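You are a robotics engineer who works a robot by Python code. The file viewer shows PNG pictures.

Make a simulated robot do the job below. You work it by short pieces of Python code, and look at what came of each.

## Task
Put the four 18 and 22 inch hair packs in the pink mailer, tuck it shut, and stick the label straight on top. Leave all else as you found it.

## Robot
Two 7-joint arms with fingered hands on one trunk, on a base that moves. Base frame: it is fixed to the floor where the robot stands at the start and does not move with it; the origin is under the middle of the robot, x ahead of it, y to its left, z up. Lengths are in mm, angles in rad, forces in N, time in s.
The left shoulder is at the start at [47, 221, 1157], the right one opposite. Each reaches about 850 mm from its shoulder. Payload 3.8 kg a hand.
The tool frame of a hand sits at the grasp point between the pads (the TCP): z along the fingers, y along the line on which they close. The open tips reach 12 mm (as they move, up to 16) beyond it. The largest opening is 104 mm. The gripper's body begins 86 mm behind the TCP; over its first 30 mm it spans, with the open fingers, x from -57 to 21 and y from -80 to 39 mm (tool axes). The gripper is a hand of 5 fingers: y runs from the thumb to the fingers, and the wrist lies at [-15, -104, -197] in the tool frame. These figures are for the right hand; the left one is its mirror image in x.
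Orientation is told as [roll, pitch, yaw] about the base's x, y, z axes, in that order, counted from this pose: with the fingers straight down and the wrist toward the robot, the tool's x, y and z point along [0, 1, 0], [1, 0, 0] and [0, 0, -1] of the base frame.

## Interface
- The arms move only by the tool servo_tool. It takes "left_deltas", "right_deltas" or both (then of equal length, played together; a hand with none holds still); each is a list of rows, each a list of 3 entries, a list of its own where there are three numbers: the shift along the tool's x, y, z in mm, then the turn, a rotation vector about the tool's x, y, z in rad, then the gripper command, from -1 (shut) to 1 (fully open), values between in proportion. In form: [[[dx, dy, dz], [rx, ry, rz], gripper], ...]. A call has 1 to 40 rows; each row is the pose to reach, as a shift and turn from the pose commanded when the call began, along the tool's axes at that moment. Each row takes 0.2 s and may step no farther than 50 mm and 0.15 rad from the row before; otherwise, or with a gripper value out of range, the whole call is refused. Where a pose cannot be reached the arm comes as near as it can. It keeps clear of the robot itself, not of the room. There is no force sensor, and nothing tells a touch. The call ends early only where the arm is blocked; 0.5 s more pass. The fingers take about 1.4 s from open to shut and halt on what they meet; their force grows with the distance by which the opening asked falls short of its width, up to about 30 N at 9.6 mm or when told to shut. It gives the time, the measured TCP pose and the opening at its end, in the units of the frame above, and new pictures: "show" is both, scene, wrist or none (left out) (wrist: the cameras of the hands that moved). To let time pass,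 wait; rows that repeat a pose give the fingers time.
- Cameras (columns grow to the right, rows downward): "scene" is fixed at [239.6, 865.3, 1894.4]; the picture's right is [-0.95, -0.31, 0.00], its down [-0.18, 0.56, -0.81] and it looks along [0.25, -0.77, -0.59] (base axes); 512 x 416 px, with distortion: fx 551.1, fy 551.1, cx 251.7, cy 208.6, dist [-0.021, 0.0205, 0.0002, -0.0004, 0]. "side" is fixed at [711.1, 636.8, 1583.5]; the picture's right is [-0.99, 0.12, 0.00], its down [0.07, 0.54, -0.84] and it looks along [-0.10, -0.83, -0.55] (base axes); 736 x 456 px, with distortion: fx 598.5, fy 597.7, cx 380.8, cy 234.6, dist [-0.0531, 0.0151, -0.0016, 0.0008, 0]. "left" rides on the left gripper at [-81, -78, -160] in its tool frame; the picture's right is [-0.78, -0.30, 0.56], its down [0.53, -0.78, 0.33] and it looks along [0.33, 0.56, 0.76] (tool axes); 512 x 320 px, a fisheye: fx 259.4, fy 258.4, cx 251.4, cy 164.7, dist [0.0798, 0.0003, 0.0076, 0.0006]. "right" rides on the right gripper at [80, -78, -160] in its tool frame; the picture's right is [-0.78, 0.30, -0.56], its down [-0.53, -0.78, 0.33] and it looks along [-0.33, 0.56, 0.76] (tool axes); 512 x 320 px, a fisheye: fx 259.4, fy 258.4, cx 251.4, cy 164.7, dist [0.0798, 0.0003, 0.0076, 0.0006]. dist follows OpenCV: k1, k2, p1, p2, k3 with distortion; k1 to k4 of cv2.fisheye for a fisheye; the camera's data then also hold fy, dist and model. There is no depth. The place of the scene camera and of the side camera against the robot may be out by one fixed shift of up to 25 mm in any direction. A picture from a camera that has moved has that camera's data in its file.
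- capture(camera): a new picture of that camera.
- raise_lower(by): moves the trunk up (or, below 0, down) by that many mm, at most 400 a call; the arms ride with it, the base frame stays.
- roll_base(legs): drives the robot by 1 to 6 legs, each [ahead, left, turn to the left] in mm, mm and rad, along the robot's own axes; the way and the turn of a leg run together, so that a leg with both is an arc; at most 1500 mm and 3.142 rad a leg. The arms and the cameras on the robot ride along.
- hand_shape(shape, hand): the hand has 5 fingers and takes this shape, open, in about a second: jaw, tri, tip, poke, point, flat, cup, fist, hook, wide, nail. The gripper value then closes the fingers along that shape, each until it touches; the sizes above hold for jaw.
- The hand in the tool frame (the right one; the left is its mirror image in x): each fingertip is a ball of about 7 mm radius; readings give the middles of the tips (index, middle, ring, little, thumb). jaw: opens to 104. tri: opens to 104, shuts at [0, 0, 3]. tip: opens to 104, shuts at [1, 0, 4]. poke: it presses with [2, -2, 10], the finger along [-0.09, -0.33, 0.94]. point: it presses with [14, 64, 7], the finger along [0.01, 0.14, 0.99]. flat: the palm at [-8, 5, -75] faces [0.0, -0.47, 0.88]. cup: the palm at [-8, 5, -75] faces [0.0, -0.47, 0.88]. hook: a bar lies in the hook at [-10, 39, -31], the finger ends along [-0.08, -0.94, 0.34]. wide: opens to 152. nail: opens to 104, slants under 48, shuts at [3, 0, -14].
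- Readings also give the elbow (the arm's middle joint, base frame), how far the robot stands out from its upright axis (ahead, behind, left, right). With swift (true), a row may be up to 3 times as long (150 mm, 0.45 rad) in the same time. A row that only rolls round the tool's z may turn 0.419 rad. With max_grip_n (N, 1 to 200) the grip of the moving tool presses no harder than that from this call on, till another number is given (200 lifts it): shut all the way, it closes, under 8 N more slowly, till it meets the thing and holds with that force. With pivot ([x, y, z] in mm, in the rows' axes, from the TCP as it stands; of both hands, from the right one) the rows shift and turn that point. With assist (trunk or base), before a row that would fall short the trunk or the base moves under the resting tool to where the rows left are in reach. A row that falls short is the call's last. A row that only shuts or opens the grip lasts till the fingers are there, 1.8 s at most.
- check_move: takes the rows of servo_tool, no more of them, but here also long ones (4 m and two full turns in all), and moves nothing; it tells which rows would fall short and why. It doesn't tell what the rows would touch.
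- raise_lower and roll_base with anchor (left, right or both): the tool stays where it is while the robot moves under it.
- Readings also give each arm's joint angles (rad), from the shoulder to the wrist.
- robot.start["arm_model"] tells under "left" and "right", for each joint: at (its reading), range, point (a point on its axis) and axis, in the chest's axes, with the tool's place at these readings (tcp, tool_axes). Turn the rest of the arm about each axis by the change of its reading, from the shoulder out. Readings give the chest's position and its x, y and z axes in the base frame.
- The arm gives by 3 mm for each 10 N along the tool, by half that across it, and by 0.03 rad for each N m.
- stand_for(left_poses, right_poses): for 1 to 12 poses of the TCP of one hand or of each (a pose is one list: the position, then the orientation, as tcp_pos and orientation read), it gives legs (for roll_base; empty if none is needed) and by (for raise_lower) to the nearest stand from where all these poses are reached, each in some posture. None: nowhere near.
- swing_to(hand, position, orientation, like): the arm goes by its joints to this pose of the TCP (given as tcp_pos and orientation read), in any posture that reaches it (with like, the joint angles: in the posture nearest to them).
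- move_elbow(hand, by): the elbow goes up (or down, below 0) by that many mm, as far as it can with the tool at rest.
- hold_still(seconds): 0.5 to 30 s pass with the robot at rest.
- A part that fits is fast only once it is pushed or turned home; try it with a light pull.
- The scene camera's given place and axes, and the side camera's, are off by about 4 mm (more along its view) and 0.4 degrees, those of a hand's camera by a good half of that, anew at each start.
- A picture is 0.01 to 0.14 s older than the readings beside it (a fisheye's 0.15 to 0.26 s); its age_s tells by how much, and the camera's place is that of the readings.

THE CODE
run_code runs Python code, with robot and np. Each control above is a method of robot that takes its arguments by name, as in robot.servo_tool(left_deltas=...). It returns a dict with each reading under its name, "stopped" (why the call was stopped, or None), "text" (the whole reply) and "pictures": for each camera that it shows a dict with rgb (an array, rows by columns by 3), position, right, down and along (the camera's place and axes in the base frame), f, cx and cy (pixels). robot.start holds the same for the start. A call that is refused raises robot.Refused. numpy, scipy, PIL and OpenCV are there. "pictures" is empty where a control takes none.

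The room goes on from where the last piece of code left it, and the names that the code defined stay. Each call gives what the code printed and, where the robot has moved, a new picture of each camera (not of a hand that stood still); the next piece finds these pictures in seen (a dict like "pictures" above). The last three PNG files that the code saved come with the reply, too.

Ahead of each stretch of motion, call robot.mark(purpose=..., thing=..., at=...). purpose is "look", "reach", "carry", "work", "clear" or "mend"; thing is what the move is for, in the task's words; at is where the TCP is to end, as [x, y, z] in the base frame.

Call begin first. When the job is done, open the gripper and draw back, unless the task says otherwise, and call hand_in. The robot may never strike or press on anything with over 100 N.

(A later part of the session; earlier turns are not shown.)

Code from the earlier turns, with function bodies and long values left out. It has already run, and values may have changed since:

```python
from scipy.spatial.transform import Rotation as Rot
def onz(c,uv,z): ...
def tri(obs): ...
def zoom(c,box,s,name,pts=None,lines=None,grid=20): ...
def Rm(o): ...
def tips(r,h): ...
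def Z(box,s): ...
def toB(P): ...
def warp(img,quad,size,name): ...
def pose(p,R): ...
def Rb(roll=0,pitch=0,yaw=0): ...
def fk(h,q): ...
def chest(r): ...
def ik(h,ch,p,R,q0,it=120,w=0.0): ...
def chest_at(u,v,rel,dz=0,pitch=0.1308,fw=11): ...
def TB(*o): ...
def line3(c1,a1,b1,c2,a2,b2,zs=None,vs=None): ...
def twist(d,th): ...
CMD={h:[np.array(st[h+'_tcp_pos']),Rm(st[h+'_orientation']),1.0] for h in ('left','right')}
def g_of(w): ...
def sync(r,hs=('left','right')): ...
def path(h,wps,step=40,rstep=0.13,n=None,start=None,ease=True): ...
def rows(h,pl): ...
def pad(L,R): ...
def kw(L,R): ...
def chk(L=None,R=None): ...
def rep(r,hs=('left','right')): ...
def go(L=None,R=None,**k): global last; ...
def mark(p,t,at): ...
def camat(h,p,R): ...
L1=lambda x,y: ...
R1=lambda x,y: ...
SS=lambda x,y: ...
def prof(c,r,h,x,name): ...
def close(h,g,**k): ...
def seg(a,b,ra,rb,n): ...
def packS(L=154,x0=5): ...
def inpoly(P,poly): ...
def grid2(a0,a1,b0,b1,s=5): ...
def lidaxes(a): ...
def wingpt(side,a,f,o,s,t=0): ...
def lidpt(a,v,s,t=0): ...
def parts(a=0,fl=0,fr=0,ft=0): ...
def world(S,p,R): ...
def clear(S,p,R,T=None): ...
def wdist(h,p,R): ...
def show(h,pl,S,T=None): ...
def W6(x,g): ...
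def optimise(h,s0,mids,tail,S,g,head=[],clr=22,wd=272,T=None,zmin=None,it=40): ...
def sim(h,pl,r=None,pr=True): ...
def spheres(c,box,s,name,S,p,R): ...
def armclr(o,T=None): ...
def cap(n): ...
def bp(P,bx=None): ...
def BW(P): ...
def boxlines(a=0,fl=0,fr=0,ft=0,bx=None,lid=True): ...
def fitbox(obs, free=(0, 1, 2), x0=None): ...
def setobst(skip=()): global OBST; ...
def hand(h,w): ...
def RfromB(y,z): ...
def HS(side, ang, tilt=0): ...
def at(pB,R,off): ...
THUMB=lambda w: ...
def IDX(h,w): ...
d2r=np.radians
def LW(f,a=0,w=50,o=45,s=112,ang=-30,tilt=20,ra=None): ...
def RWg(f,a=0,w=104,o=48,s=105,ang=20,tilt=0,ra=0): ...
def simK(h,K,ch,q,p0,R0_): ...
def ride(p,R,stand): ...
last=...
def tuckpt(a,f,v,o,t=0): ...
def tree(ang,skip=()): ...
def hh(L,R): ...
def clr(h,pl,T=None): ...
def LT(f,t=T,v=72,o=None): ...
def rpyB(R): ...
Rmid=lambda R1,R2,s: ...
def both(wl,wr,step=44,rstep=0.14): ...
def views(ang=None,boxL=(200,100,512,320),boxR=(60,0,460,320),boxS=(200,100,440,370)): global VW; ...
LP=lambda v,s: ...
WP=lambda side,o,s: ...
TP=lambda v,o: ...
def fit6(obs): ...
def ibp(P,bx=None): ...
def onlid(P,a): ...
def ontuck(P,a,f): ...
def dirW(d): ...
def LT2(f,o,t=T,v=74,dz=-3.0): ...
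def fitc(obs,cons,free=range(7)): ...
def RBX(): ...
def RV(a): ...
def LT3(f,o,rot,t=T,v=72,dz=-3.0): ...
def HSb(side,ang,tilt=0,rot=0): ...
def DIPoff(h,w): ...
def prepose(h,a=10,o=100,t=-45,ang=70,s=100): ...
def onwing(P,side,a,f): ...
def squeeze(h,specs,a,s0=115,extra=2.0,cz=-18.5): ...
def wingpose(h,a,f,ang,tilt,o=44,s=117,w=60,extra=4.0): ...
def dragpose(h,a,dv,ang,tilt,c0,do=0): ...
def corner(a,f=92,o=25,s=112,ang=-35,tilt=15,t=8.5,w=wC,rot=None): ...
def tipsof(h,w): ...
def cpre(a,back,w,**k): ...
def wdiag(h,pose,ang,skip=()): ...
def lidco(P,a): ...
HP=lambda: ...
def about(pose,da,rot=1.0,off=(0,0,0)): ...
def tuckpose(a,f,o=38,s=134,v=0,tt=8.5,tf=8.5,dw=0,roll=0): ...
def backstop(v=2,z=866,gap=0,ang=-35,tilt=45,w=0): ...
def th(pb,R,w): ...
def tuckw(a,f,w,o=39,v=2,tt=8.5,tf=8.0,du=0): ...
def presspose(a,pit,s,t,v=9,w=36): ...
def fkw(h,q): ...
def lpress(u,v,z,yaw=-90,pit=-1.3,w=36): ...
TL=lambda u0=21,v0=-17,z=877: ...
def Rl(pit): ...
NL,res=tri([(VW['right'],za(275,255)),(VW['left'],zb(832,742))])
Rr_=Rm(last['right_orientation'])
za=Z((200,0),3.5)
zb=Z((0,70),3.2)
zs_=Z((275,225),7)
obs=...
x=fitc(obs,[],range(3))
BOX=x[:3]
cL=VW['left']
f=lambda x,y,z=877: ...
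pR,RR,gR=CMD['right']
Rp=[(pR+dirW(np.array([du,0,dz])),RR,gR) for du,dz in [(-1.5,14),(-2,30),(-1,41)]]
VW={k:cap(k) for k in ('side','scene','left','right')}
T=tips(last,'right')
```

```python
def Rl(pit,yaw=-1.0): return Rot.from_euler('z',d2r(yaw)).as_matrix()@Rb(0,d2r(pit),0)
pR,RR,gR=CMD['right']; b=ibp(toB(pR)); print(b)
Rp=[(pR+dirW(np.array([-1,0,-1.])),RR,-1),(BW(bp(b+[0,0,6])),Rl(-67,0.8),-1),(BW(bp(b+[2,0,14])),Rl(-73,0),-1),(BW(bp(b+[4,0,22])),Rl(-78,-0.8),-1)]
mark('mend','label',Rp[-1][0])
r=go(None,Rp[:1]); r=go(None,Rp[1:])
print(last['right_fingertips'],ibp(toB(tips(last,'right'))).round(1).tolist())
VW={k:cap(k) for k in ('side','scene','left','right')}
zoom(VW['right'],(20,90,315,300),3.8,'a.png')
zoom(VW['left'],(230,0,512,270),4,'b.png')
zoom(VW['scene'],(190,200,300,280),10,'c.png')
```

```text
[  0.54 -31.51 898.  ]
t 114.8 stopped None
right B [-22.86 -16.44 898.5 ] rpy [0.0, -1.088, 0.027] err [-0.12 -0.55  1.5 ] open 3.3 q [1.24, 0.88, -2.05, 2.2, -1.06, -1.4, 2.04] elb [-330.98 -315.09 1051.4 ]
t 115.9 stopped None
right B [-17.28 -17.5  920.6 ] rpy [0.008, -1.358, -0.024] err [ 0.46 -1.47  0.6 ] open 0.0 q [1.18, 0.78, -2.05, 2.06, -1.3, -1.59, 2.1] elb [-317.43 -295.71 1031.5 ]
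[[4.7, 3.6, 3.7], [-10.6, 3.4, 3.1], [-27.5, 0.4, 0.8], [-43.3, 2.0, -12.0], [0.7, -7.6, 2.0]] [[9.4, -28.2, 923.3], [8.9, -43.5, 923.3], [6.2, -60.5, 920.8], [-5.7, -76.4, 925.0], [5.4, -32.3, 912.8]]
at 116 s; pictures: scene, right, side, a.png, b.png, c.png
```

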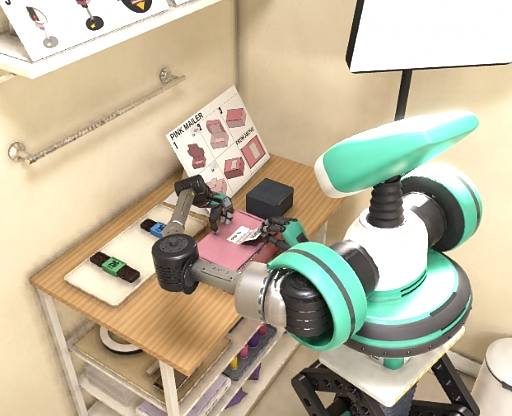

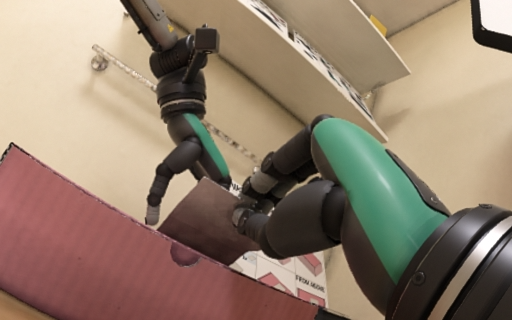

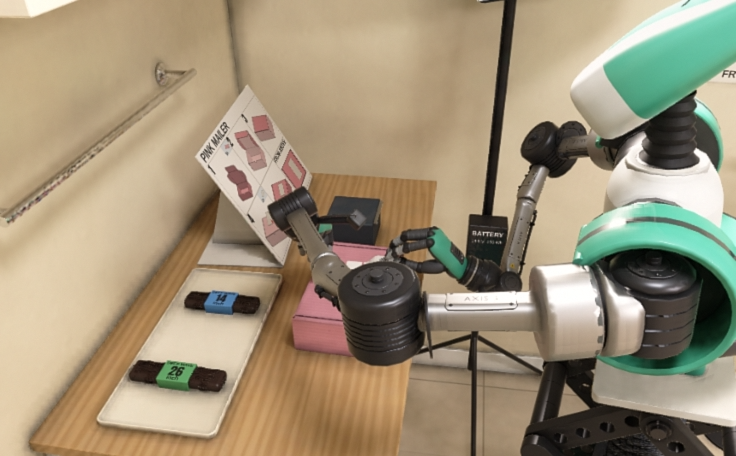

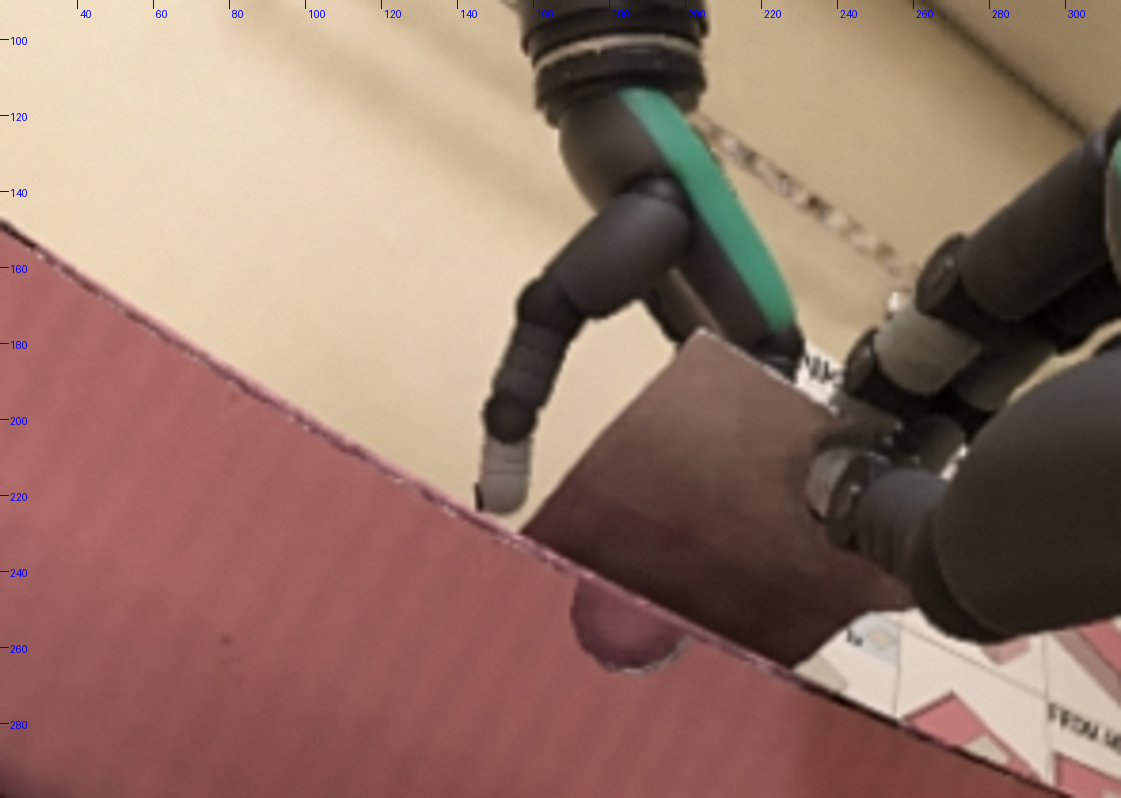

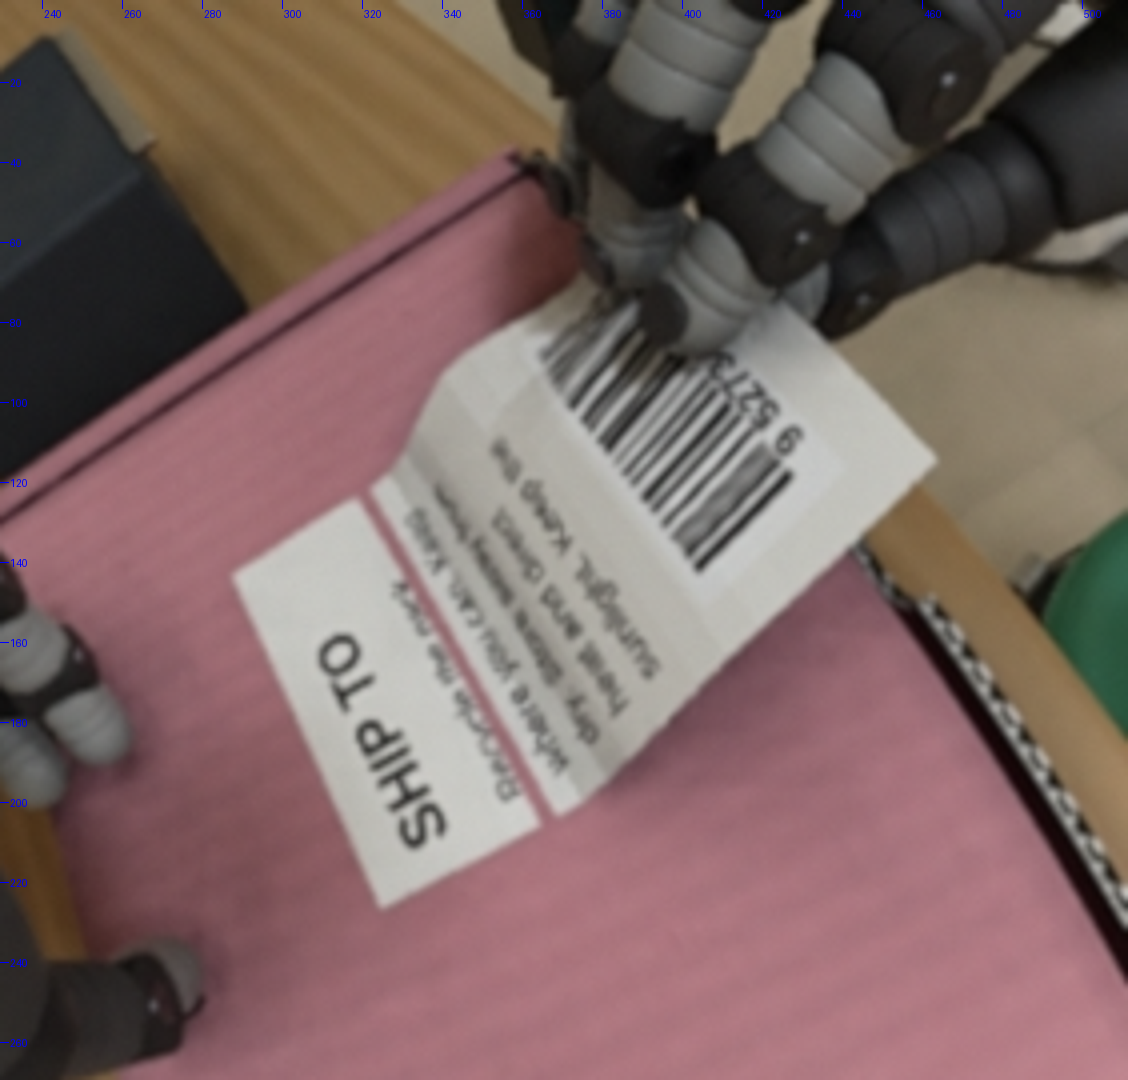

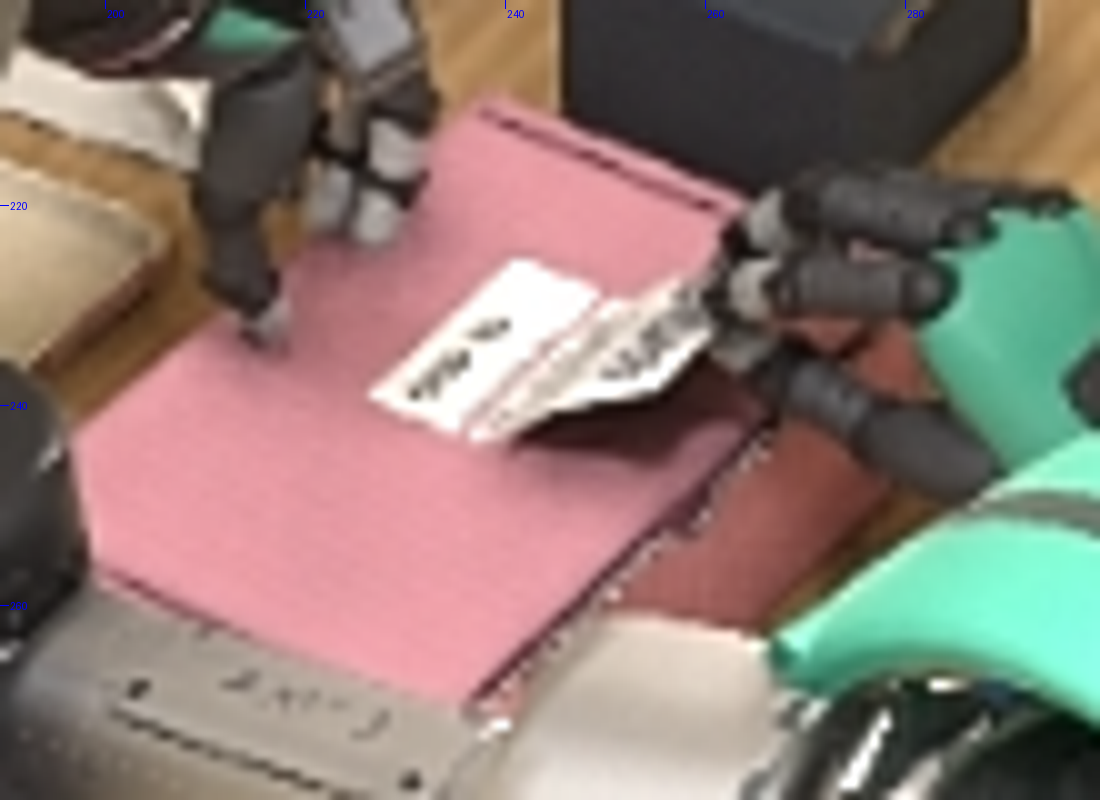

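```python
pL,RL,gL=CMD['left']; print(ibp(toB(pL)))
L=path('left',[lpress(138,-8,897,yaw=-87.5),lpress(100,50,900,yaw=-88),lpress(76,68,893,yaw=-89),lpress(75,68,881.5,yaw=-89)],step=26)
def peel(r,ang,pit): return BW(bp(np.array([60-r*np.cos(d2r(ang)),-31.5,879+r*np.sin(d2r(ang))]))),Rl(pit,-1.0),-1
n=len(L); Rp=[peel(66.5-0.5*k/n,37+20*k/n,-78+28*k/n) for k in range(1,n+1)]+[peel(r,57,-50) for r in (69,72,75,78,81)]
print(n,hh(L,Rp).round(0)); o=sim('left',L[-1:]); o=sim('right',Rp[::3]); chk(L,Rp)
mark('mend','label',Rp[-1][0])
r=go(L,Rp)
print(last['right_fingertips'],ibp(toB(tips(last,'right'))).round(1).tolist(),ibp(toB(tips(last,'left'))).round(1).tolist())
VW={k:cap(k) for k in ('side','scene','left','right')}
zoom(VW['right'],(20,90,315,300),3.8,'a.png')
zoom(VW['left'],(170,0,452,270),4,'b.png')
zoom(VW['scene'],(190,190,300,280),10,'c.png')
```

```text
[140.16 -12.58 884.  ]
7 [103.  89.  76.  66.  57.  51.  51.  52.  54.  55.  57.  58.]
[1.58, 0.76, -1.62, 1.68, -1.35, 0.84, 2.6] 0 elb [ -81.99  479.52 1123.96] wr [  69.16  190.34 1079.85]
[1.21, 0.8, -2.03, 2.1, -1.22, -1.54, 2.07] 0 elb [-320.06 -299.94 1037.84] wr [-232.    -27.3   875.53]
[1.28, 0.88, -1.98, 2.25, -0.94, -1.41, 1.96] 0 elb [-327.1  -313.55 1059.61] wr [-229.74  -27.41  928.92]
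[1.37, 0.92, -1.9, 2.34, -0.59, -1.3, 1.83] 0 elb [-327.53 -321.17 1081.43] wr [-216.8   -27.73  981.15]
[1.38, 0.93, -1.9, 2.37, -0.58, -1.31, 1.81] 0 elb [-330.36 -323.38 1084.23] wr [-221.76  -27.6   988.59]
every row is in reach
left fingertips at the last pose, as now bent (base frame): [[656.0, -211.0, 883.0], [672.0, -216.0, 883.0], [688.0, -220.0, 887.0], [703.0, -227.0, 899.0], [676.0, -164.0, 883.0]]
right fingertips at the last pose, as now bent (base frame): [[593.0, -265.0, 949.0], [587.0, -280.0, 949.0], [579.0, -295.0, 948.0], [567.0, -307.0, 957.0], [584.0, -266.0, 942.0]]
t 118.8 stopped None
left B [ 50.13  80.65 888.8 ] rpy [-0.001, -0.016, -1.58] err [-2.87 -0.9   3.8 ] open 34.5 q [1.57, 0.76, -1.61, 1.69, -1.36, 0.85, 2.62] elb [ -80.44  479.1  1126.3 ]
right B [ -5.85 -16.85 949.4 ] rpy [0.005, -0.877, -0.026] err [ 0.56 -0.51  2.47] open 0.0 q [1.39, 0.94, -1.9, 2.39, -0.57, -1.33, 1.81] elb [-328.31 -323.69 1087.2 ]
[[5.7, 2.5, 4.8], [-11.4, 2.7, 2.7], [-27.5, 0.4, 0.8], [-43.3, 2.0, -12.0], [0.7, -7.6, 2.0]] [[21.7, -26.3, 948.3], [20.3, -43.4, 949.7], [17.5, -59.5, 949.1], [8.8, -75.4, 958.5], [13.1, -31.3, 942.3]] [[63.5, 41.3, 884.5], [81.4, 41.8, 885.4], [97.3, 42.7, 888.8], [113.5, 40.4, 900.9], [69.5, 91.4, 885.4]]
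at 119 s; pictures: scene, right, left, side, a.png, b.png, c.png
```

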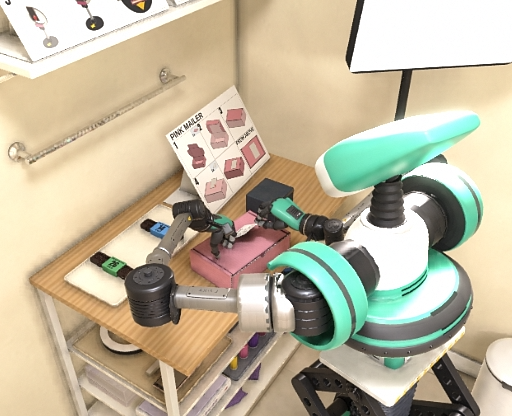

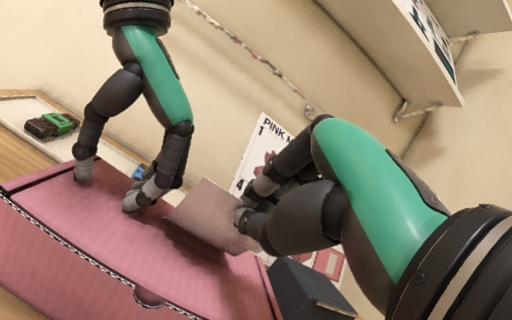

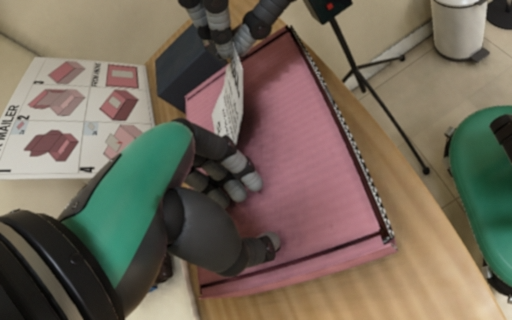

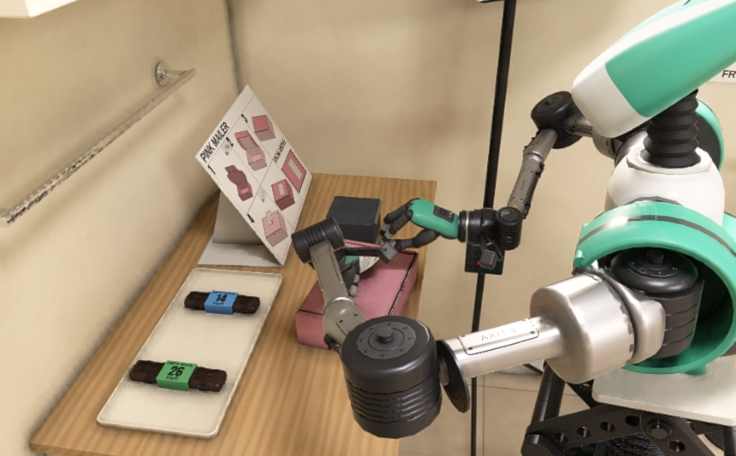

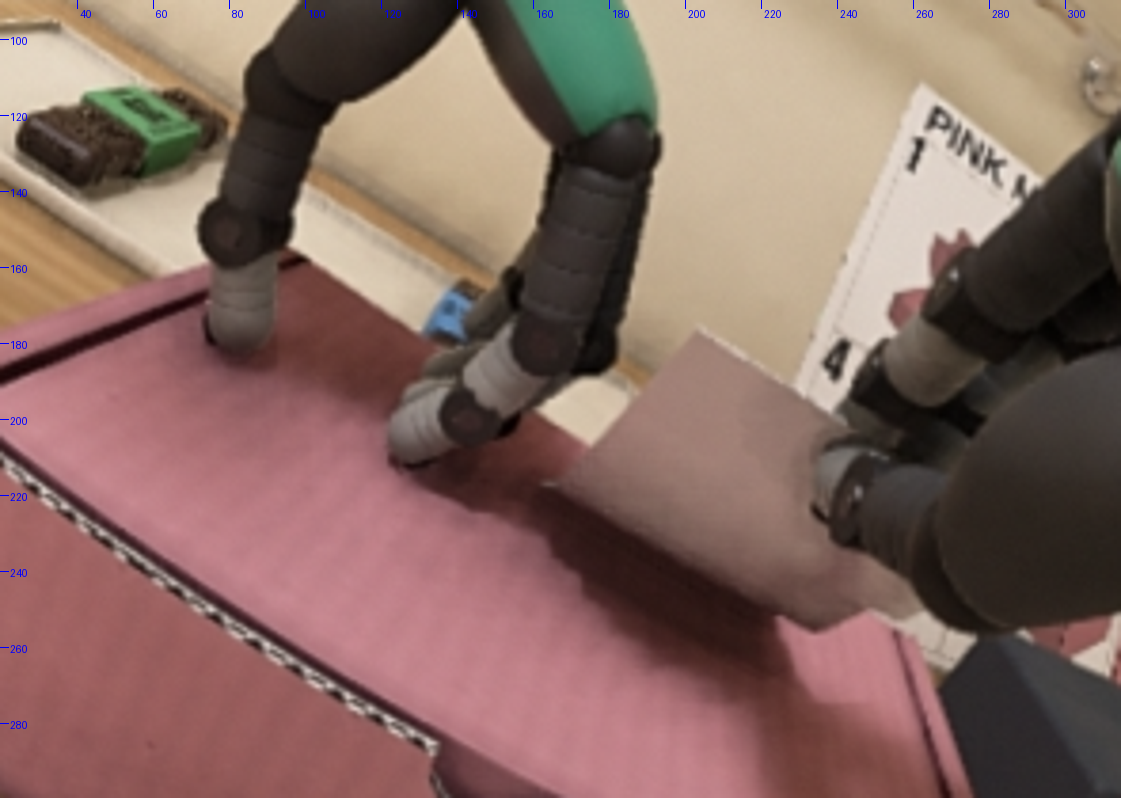

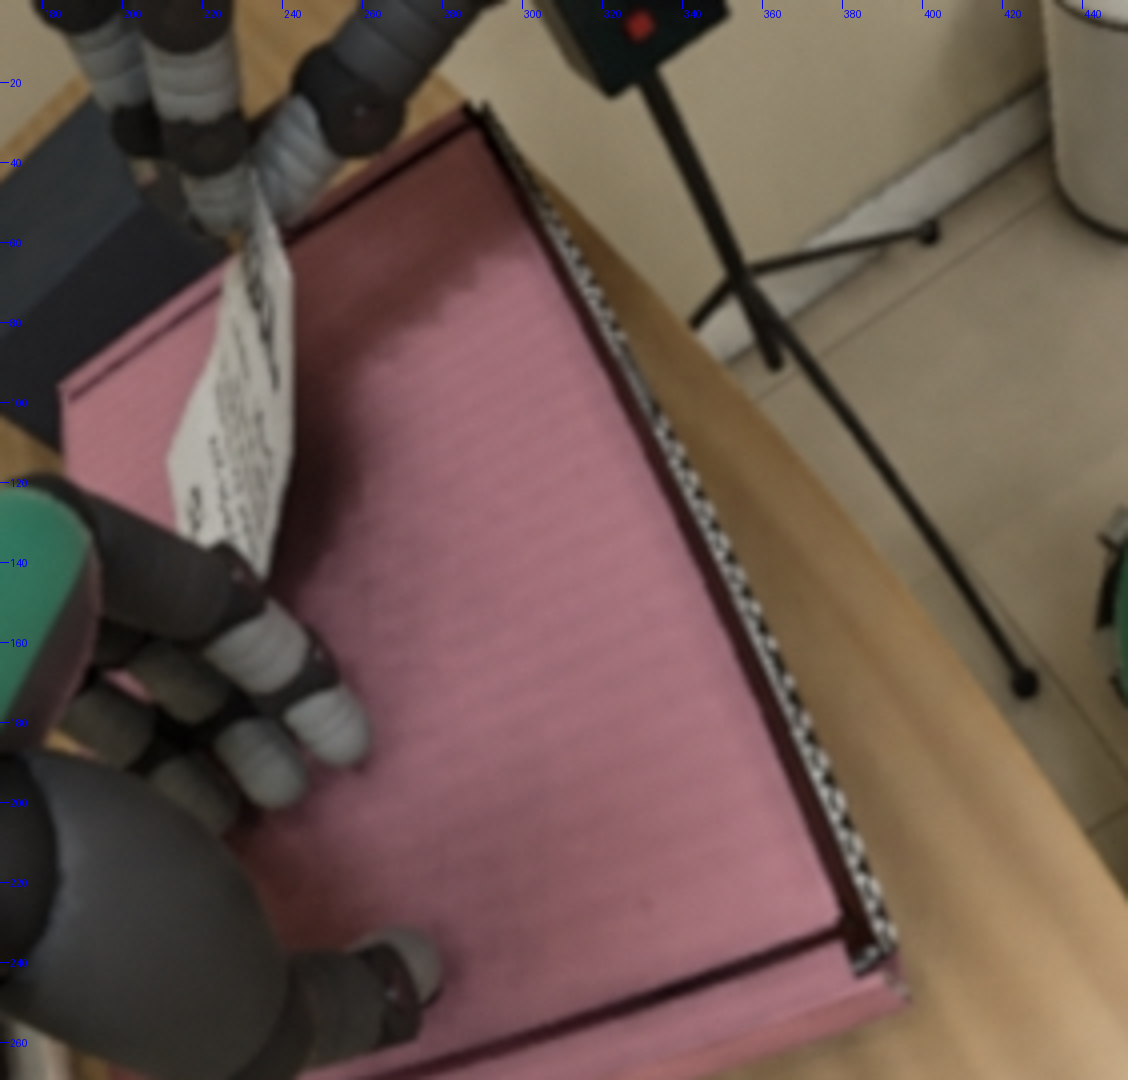

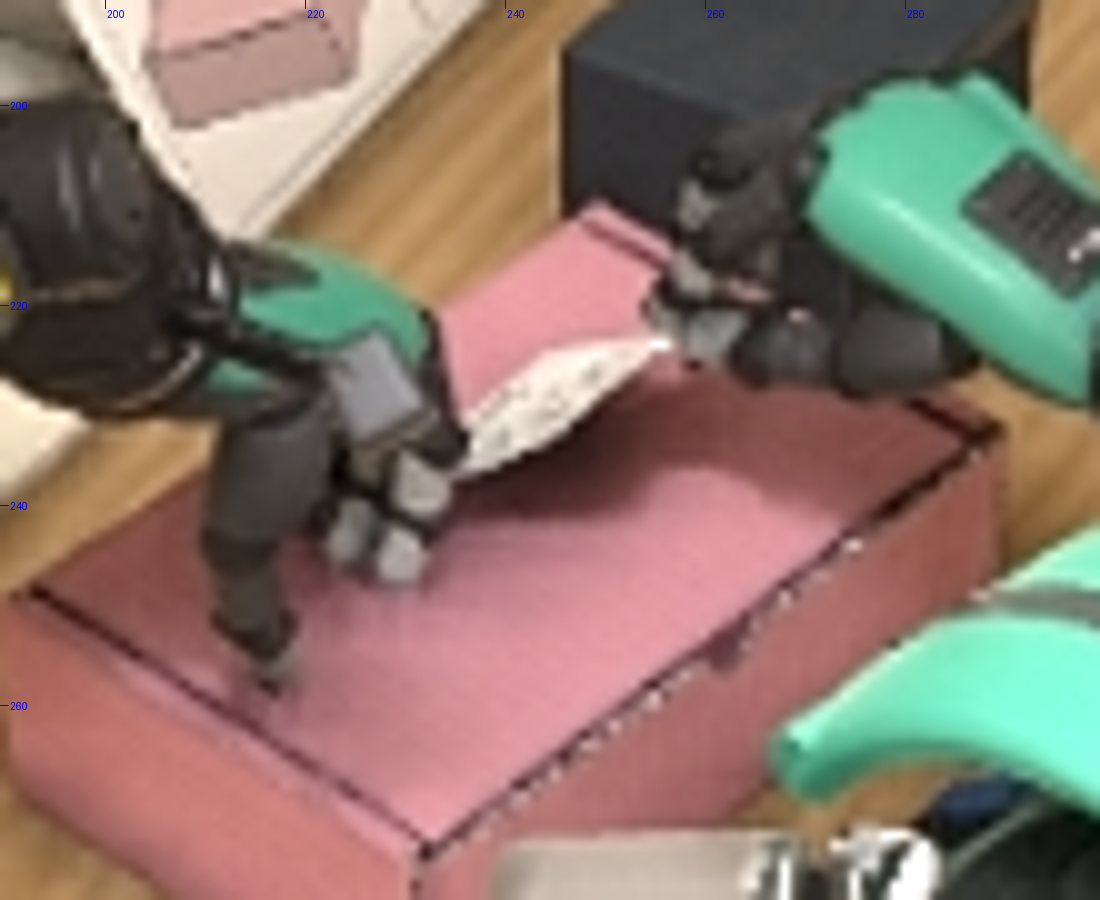

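```python
za=Z((20,90),3.8); zb=Z((170,0),4); zc2=Z((190,190),10)
obs=[(VW['left'],zb(478,100),np.array([-5,-125,877.])),(VW['left'],zb(57,384),np.array([157,-125,877.])),(VW['left'],zb(893,962),np.array([-5,122,877.])),
(VW['scene'],zc2(598,198),np.array([157,-125,877.])),(VW['scene'],zc2(1004,425),np.array([-5,-125,877.])),(VW['scene'],zc2(414,868),np.array([-5,122,877.])),(VW['scene'],zc2(6,602),np.array([157,122,877.])),
(VW['right'],za(292,246),np.array([157,122,877.])),(VW['right'],za(890,612),np.array([157,-125,877.]))]
x=fitc(obs,[],range(3)); BOX=x[:3]; setobst()
BOXL=lambda:[BW(bp(np.array(l,float))) for l in ([(-5,122,877),(-5,-125,877),(157,-125,877),(157,122,877),(-5,122,877),(-5,122,805),(-5,-125,805),(-5,-125,877)],[(-5,122,805),(157,122,805),(157,122,877)])]
print('corners B',bp(np.array([[-5,122,805],[-5,-125,805],[157,-125,805],[157,122,805.]])).round(0).tolist())
FRl,res=tri([(VW['left'],zb(166,462)),(VW['right'],za(815,632))]); print('FR',ibp(toB(FRl)),res)
NL,res=tri([(VW['scene'],zc2(672,345)),(VW['right'],za(700,327)),(VW['left'],zb(293,272))]); print('NL',ibp(toB(NL)),res)
print('FL on ray', [ibp(toB(onz(VW['right'],za(545,486),z))).round(0).tolist() for z in (878,883,888)])
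print(ibp(toB(tips(last,'right'))).round(1).tolist(),ibp(toB(tips(last,'left'))).round(1).tolist())
zoom(VW['side'],(270,200,450,380),6,'a.png',lines=BOXL()+[BW(np.array([[-75,-500,805],[-75,400,805.]]))])
zoom(VW['scene'],(170,170,320,300),7,'b.png',lines=BOXL()+[BW(np.array([[-75,-500,805],[-75,400,805.]]))])
zoom(VW['right'],(140,160,300,280),7,'c.png')
```

```text
fit [-36.6   8. ] deg [-8.3 90.5 87.  87.  91. ] res [-1.5 -2.1 -0.1  0.5  0.2  0.7 -0.5  0.1  0.6 -0.6  1.1 -0.6 -0.5 -0.6 -0.4 -1.2  6.1  5.6]
corners B [[-23.0, 141.0, 805.0], [-59.0, -104.0, 805.0], [102.0, -127.0, 805.0], [137.0, 117.0, 805.0]]
FR [125.96 -79.39 867.95] [array([-3.2, -3.6]), array([-4.5,  1.7])]
NL [ 24.53   4.83 957.08] [array([-3.6,  2.4]), array([7., 3.]), array([  0.8, -11.8])]
FL on ray [[106.0, 13.0, 878.0], [95.0, 13.0, 883.0], [84.0, 14.0, 888.0]]
[[39.4, -25.2, 948.3], [40.0, -42.4, 949.7], [39.1, -58.7, 949.1], [32.3, -75.5, 958.5], [31.5, -31.2, 942.3]] [[73.1, 46.7, 884.5], [90.8, 49.3, 885.4], [106.5, 52.0, 888.8], [122.8, 51.6, 900.9], [73.2, 97.2, 885.4]]
at 119 s; pictures: a.png, b.png, c.png
```

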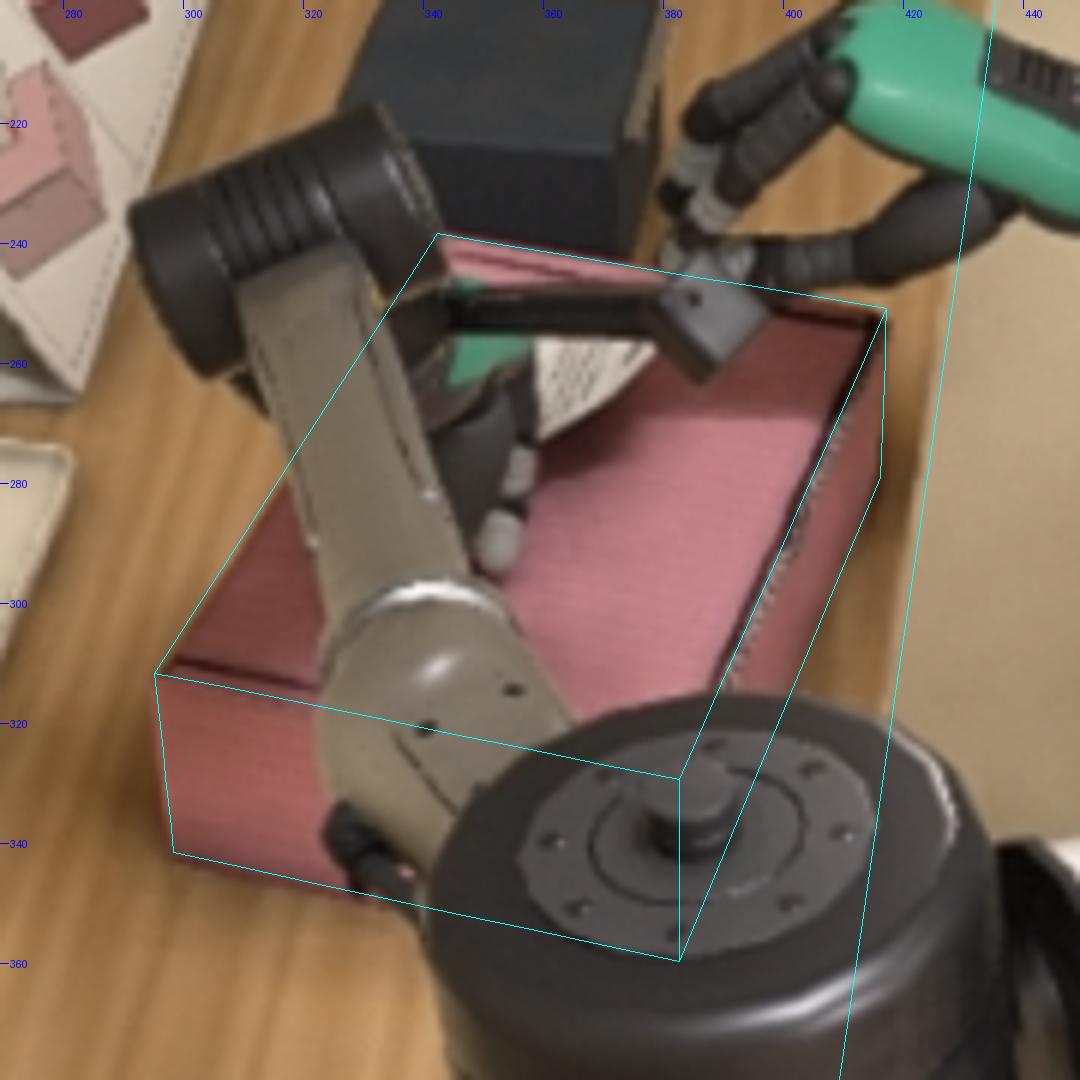

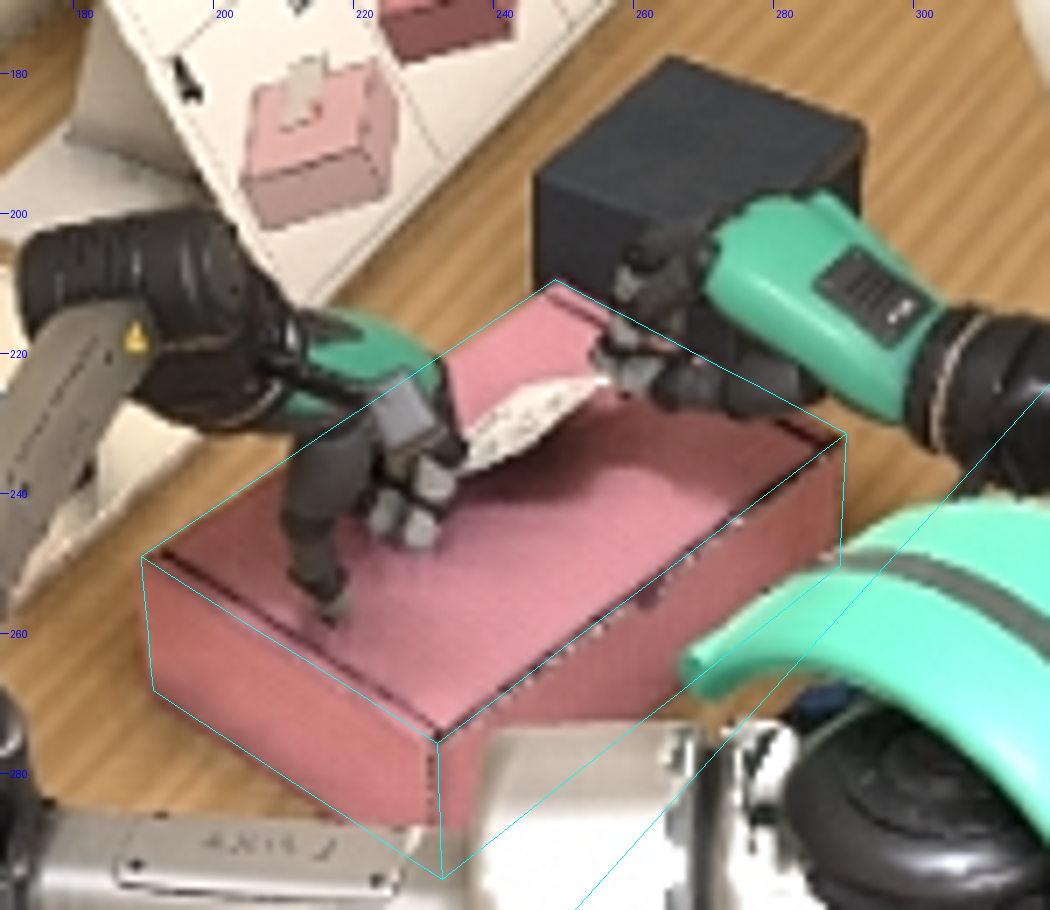

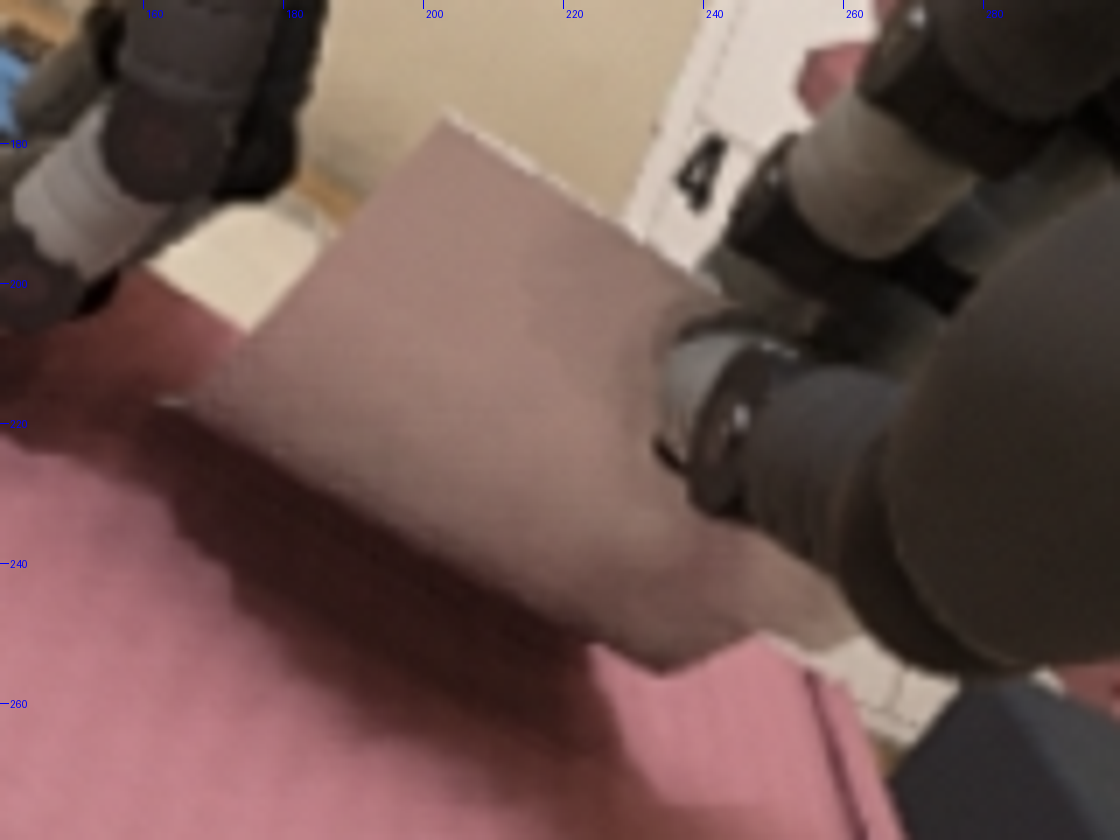

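```python
pR,RR,gR=CMD['right']; print(ibp(toB(pR)))
Rp=path('right',[(BW(bp(np.array([37,-27,960.]))),Rl(-62,-3),-1),(BW(bp(np.array([44,-23,941.]))),Rl(-79,-7.5),-1)],step=20,rstep=0.12)
L=path('left',[lpress(84,70,905,yaw=-84),lpress(122,20,945,yaw=-86)],n=len(Rp))
print(len(Rp),hh(L,Rp).round(0),clr('right',Rp).round(0)); chk(L,Rp)
mark('mend','label',Rp[-1][0])
r=go(L,Rp,max_grip_n=4)
print(last['right_fingertips'],ibp(toB(tips(last,'right'))).round(1).tolist())
VW={k:cap(k) for k in ('side','scene','left','right')}
zoom(VW['scene'],(185,185,305,285),9,'a.png',lines=[TL(21,-19.5)]+BOXL())
zoom(VW['left'],(200,30,490,320),3.8,'b.png',lines=[TL(21,-19.5)]+BOXL())
zoom(VW['right'],(100,130,320,310),5,'c.png',lines=[TL(21,-19.5)])
```

```text
[ 34.21 -31.12 946.93]
6 [55. 47. 41. 42. 48. 53.] [57. 60. 57. 50. 38. 29.]
every row is in reach
left fingertips at the last pose, as now bent (base frame): [[670.0, -277.0, 946.0], [686.0, -283.0, 946.0], [701.0, -288.0, 950.0], [716.0, -295.0, 962.0], [693.0, -232.0, 946.0]]
right fingertips at the last pose, as now bent (base frame): [[605.0, -261.0, 945.0], [598.0, -277.0, 945.0], [589.0, -290.0, 942.0], [571.0, -299.0, 947.0], [600.0, -264.0, 935.0]]
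t 120.5 stopped None
left B [ 83.42  20.63 951.4 ] rpy [0.003, -0.018, -1.643] err [-1.93 -1.21  2.9 ] open 35.5 q [1.66, 0.52, -1.53, 1.42, -1.25, 1.01, 2.53] elb [ -57.55  413.11 1145.9 ]
right B [  5.16 -11.23 943.2 ] rpy [-0.007, -1.383, -0.121] err [ 0.71 -1.51  2.2 ] open 0.0 q [1.21, 0.68, -2.0, 2.03, -1.19, -1.68, 1.99] elb [-290.21 -276.62 1029.1 ]
[[6.0, 3.6, 3.8], [-10.8, 3.3, 2.9], [-27.5, 0.4, 0.8], [-43.3, 2.0, -12.0], [0.6, -9.3, 2.8]] [[49.2, -18.3, 946.0], [48.6, -35.1, 945.9], [46.2, -51.9, 943.5], [34.2, -67.9, 947.5], [45.9, -23.8, 933.5]]
at 121 s; pictures: scene, right, left, side, a.png, b.png, c.png
```

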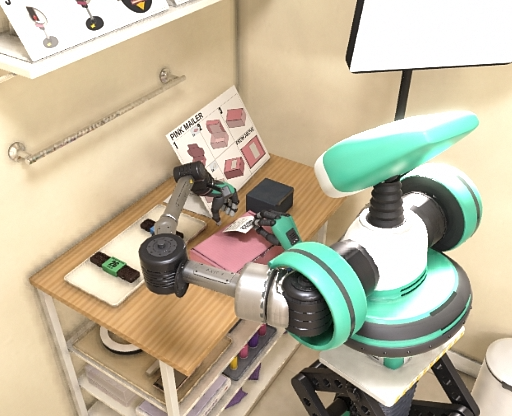

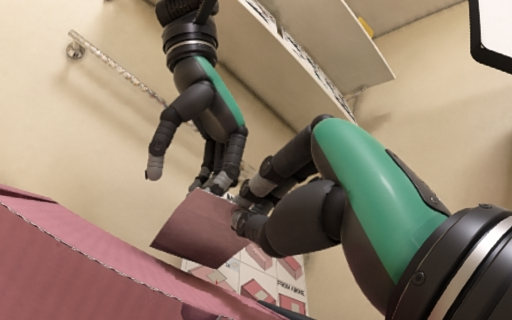

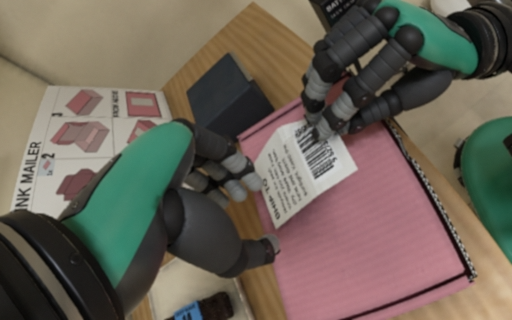

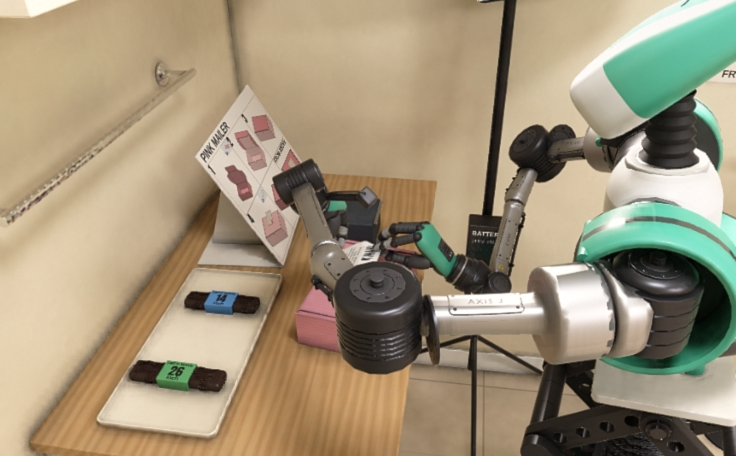

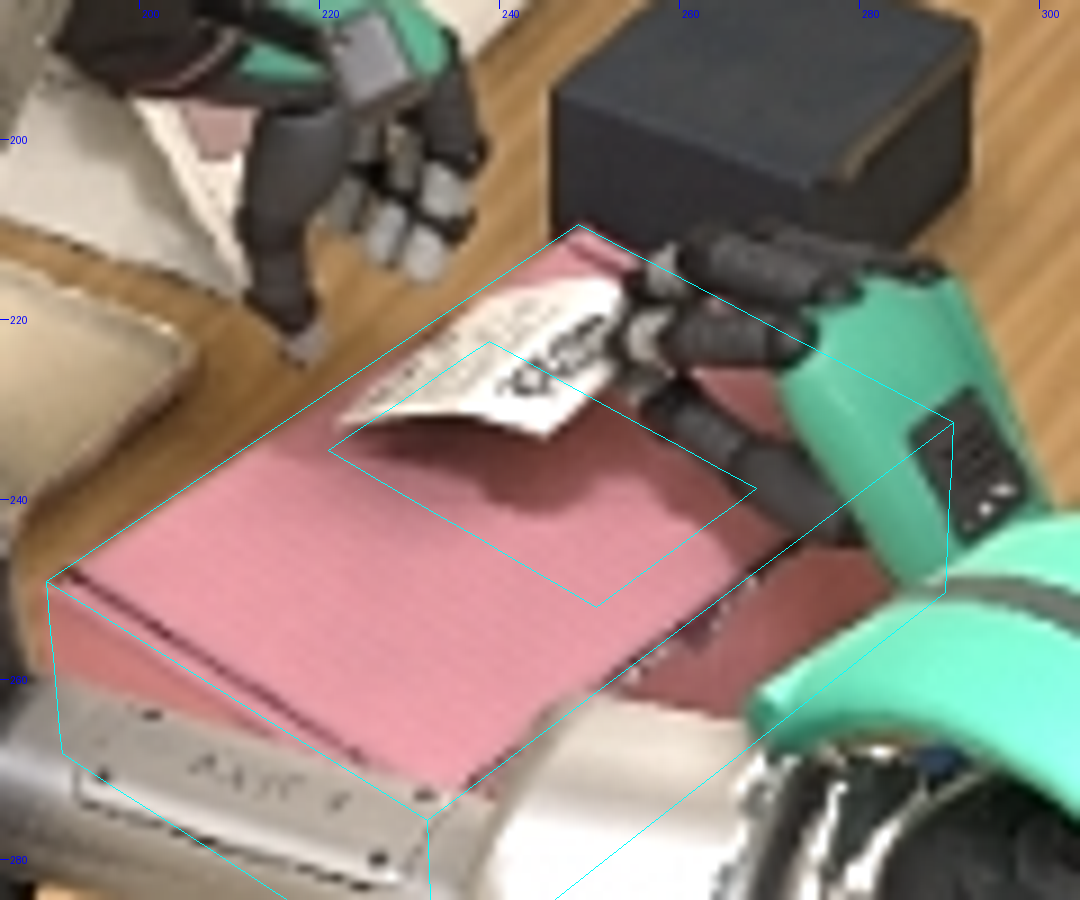

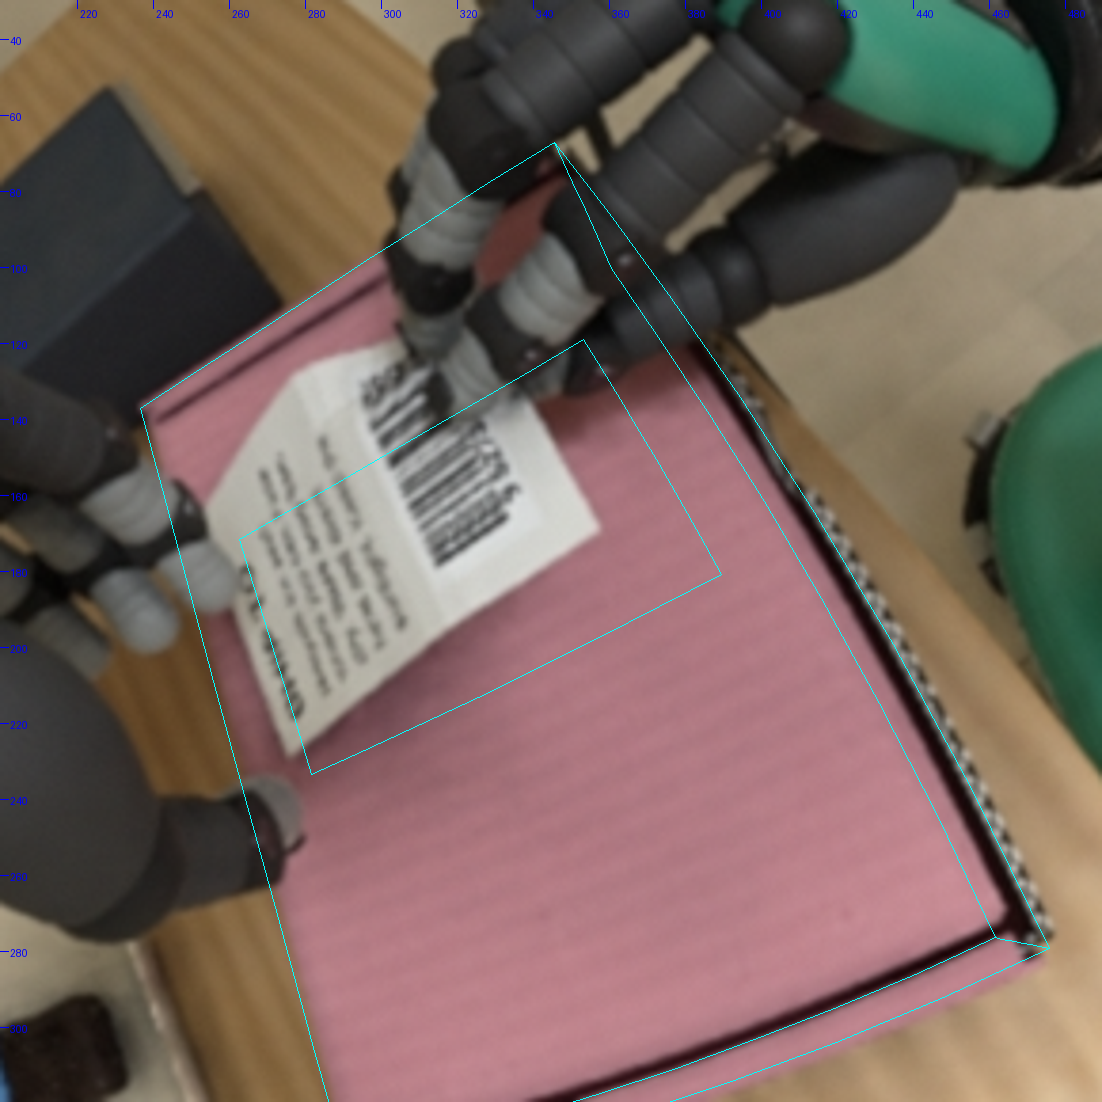

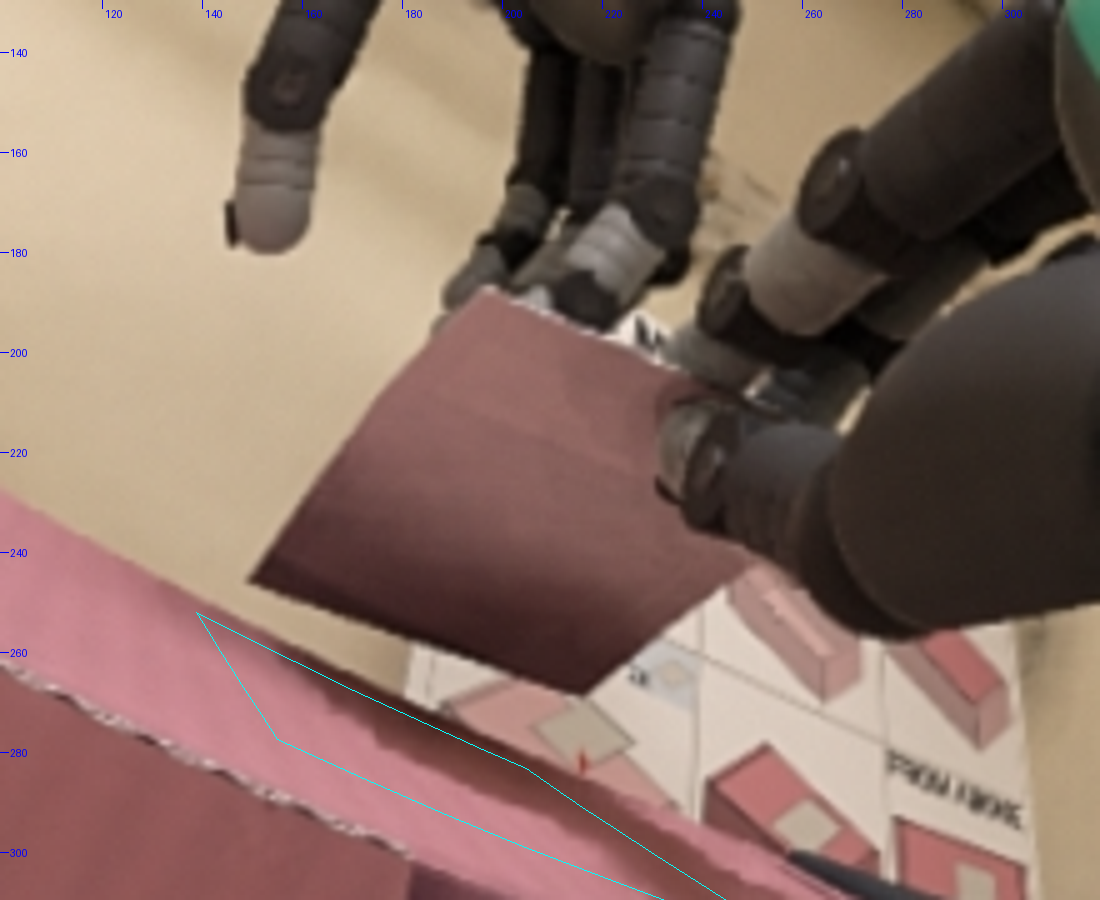

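```python
za=Z((185,185),9); zb=Z((200,30),3.8); zc2=Z((100,130),5)
Rt=Rm(last['right_orientation']); Pt=np.array(last['right_tcp_pos']); tl=lambda P:(Rt.T@(P-Pt)).round(1)
FL,res=tri([(VW['scene'],za(335,427)),(VW['left'],zb(290,757)),(VW['right'],zc2(247,580))]); print('FL',ibp(toB(FL)),tl(FL),res)
NL,res=tri([(VW['scene'],za(546,438)),(VW['left'],zb(601,528)),(VW['right'],zc2(487,288))]); print('NL',ibp(toB(NL)),tl(NL),res)
ML,res=tri([(VW['left'],zb(447,630)),(VW['right'],zc2(378,402))]); print('ML',ibp(toB(ML)),tl(ML),res)
MR,res=tri([(VW['left'],zb(295,374)),(VW['right'],zc2(745,572))]); print('MR',ibp(toB(MR)),tl(MR),res)
zoom(VW['scene'],(215,195,285,255),15,'a.png',pts=tips(last,'right'))
zoom(VW['side'],(335,215,435,285),11,'b.png',pts=tips(last,'right'))
zoom(VW['left'],(260,80,380,190),9,'c.png',pts=tips(last,'right'))
```

```text
FL [135.94  14.22 886.04] [ 37.1 -39.  100.7] [array([ 0.2, -0.5]), array([ 0.2, -0.6]), array([-1.9,  0.3])]
NL [ 38.42  19.6  937.42] [44.1 -6.7 -4.6] [array([ 0.5, -0.6]), array([ 0.5, -0.4]), array([-3.6,  0.5])]
ML [ 76.6   17.04 923.15] [ 40.9 -13.6  35.5] [array([-0.2, -0.6]), array([-0.6, -0.1])]
MR [ 85.39 -58.5  928.47] [-34.8  -7.1  41.9] [array([-0.1, -0.8]), array([-0.8,  0.1])]
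at 121 s; pictures: a.png, b.png, c.png
```

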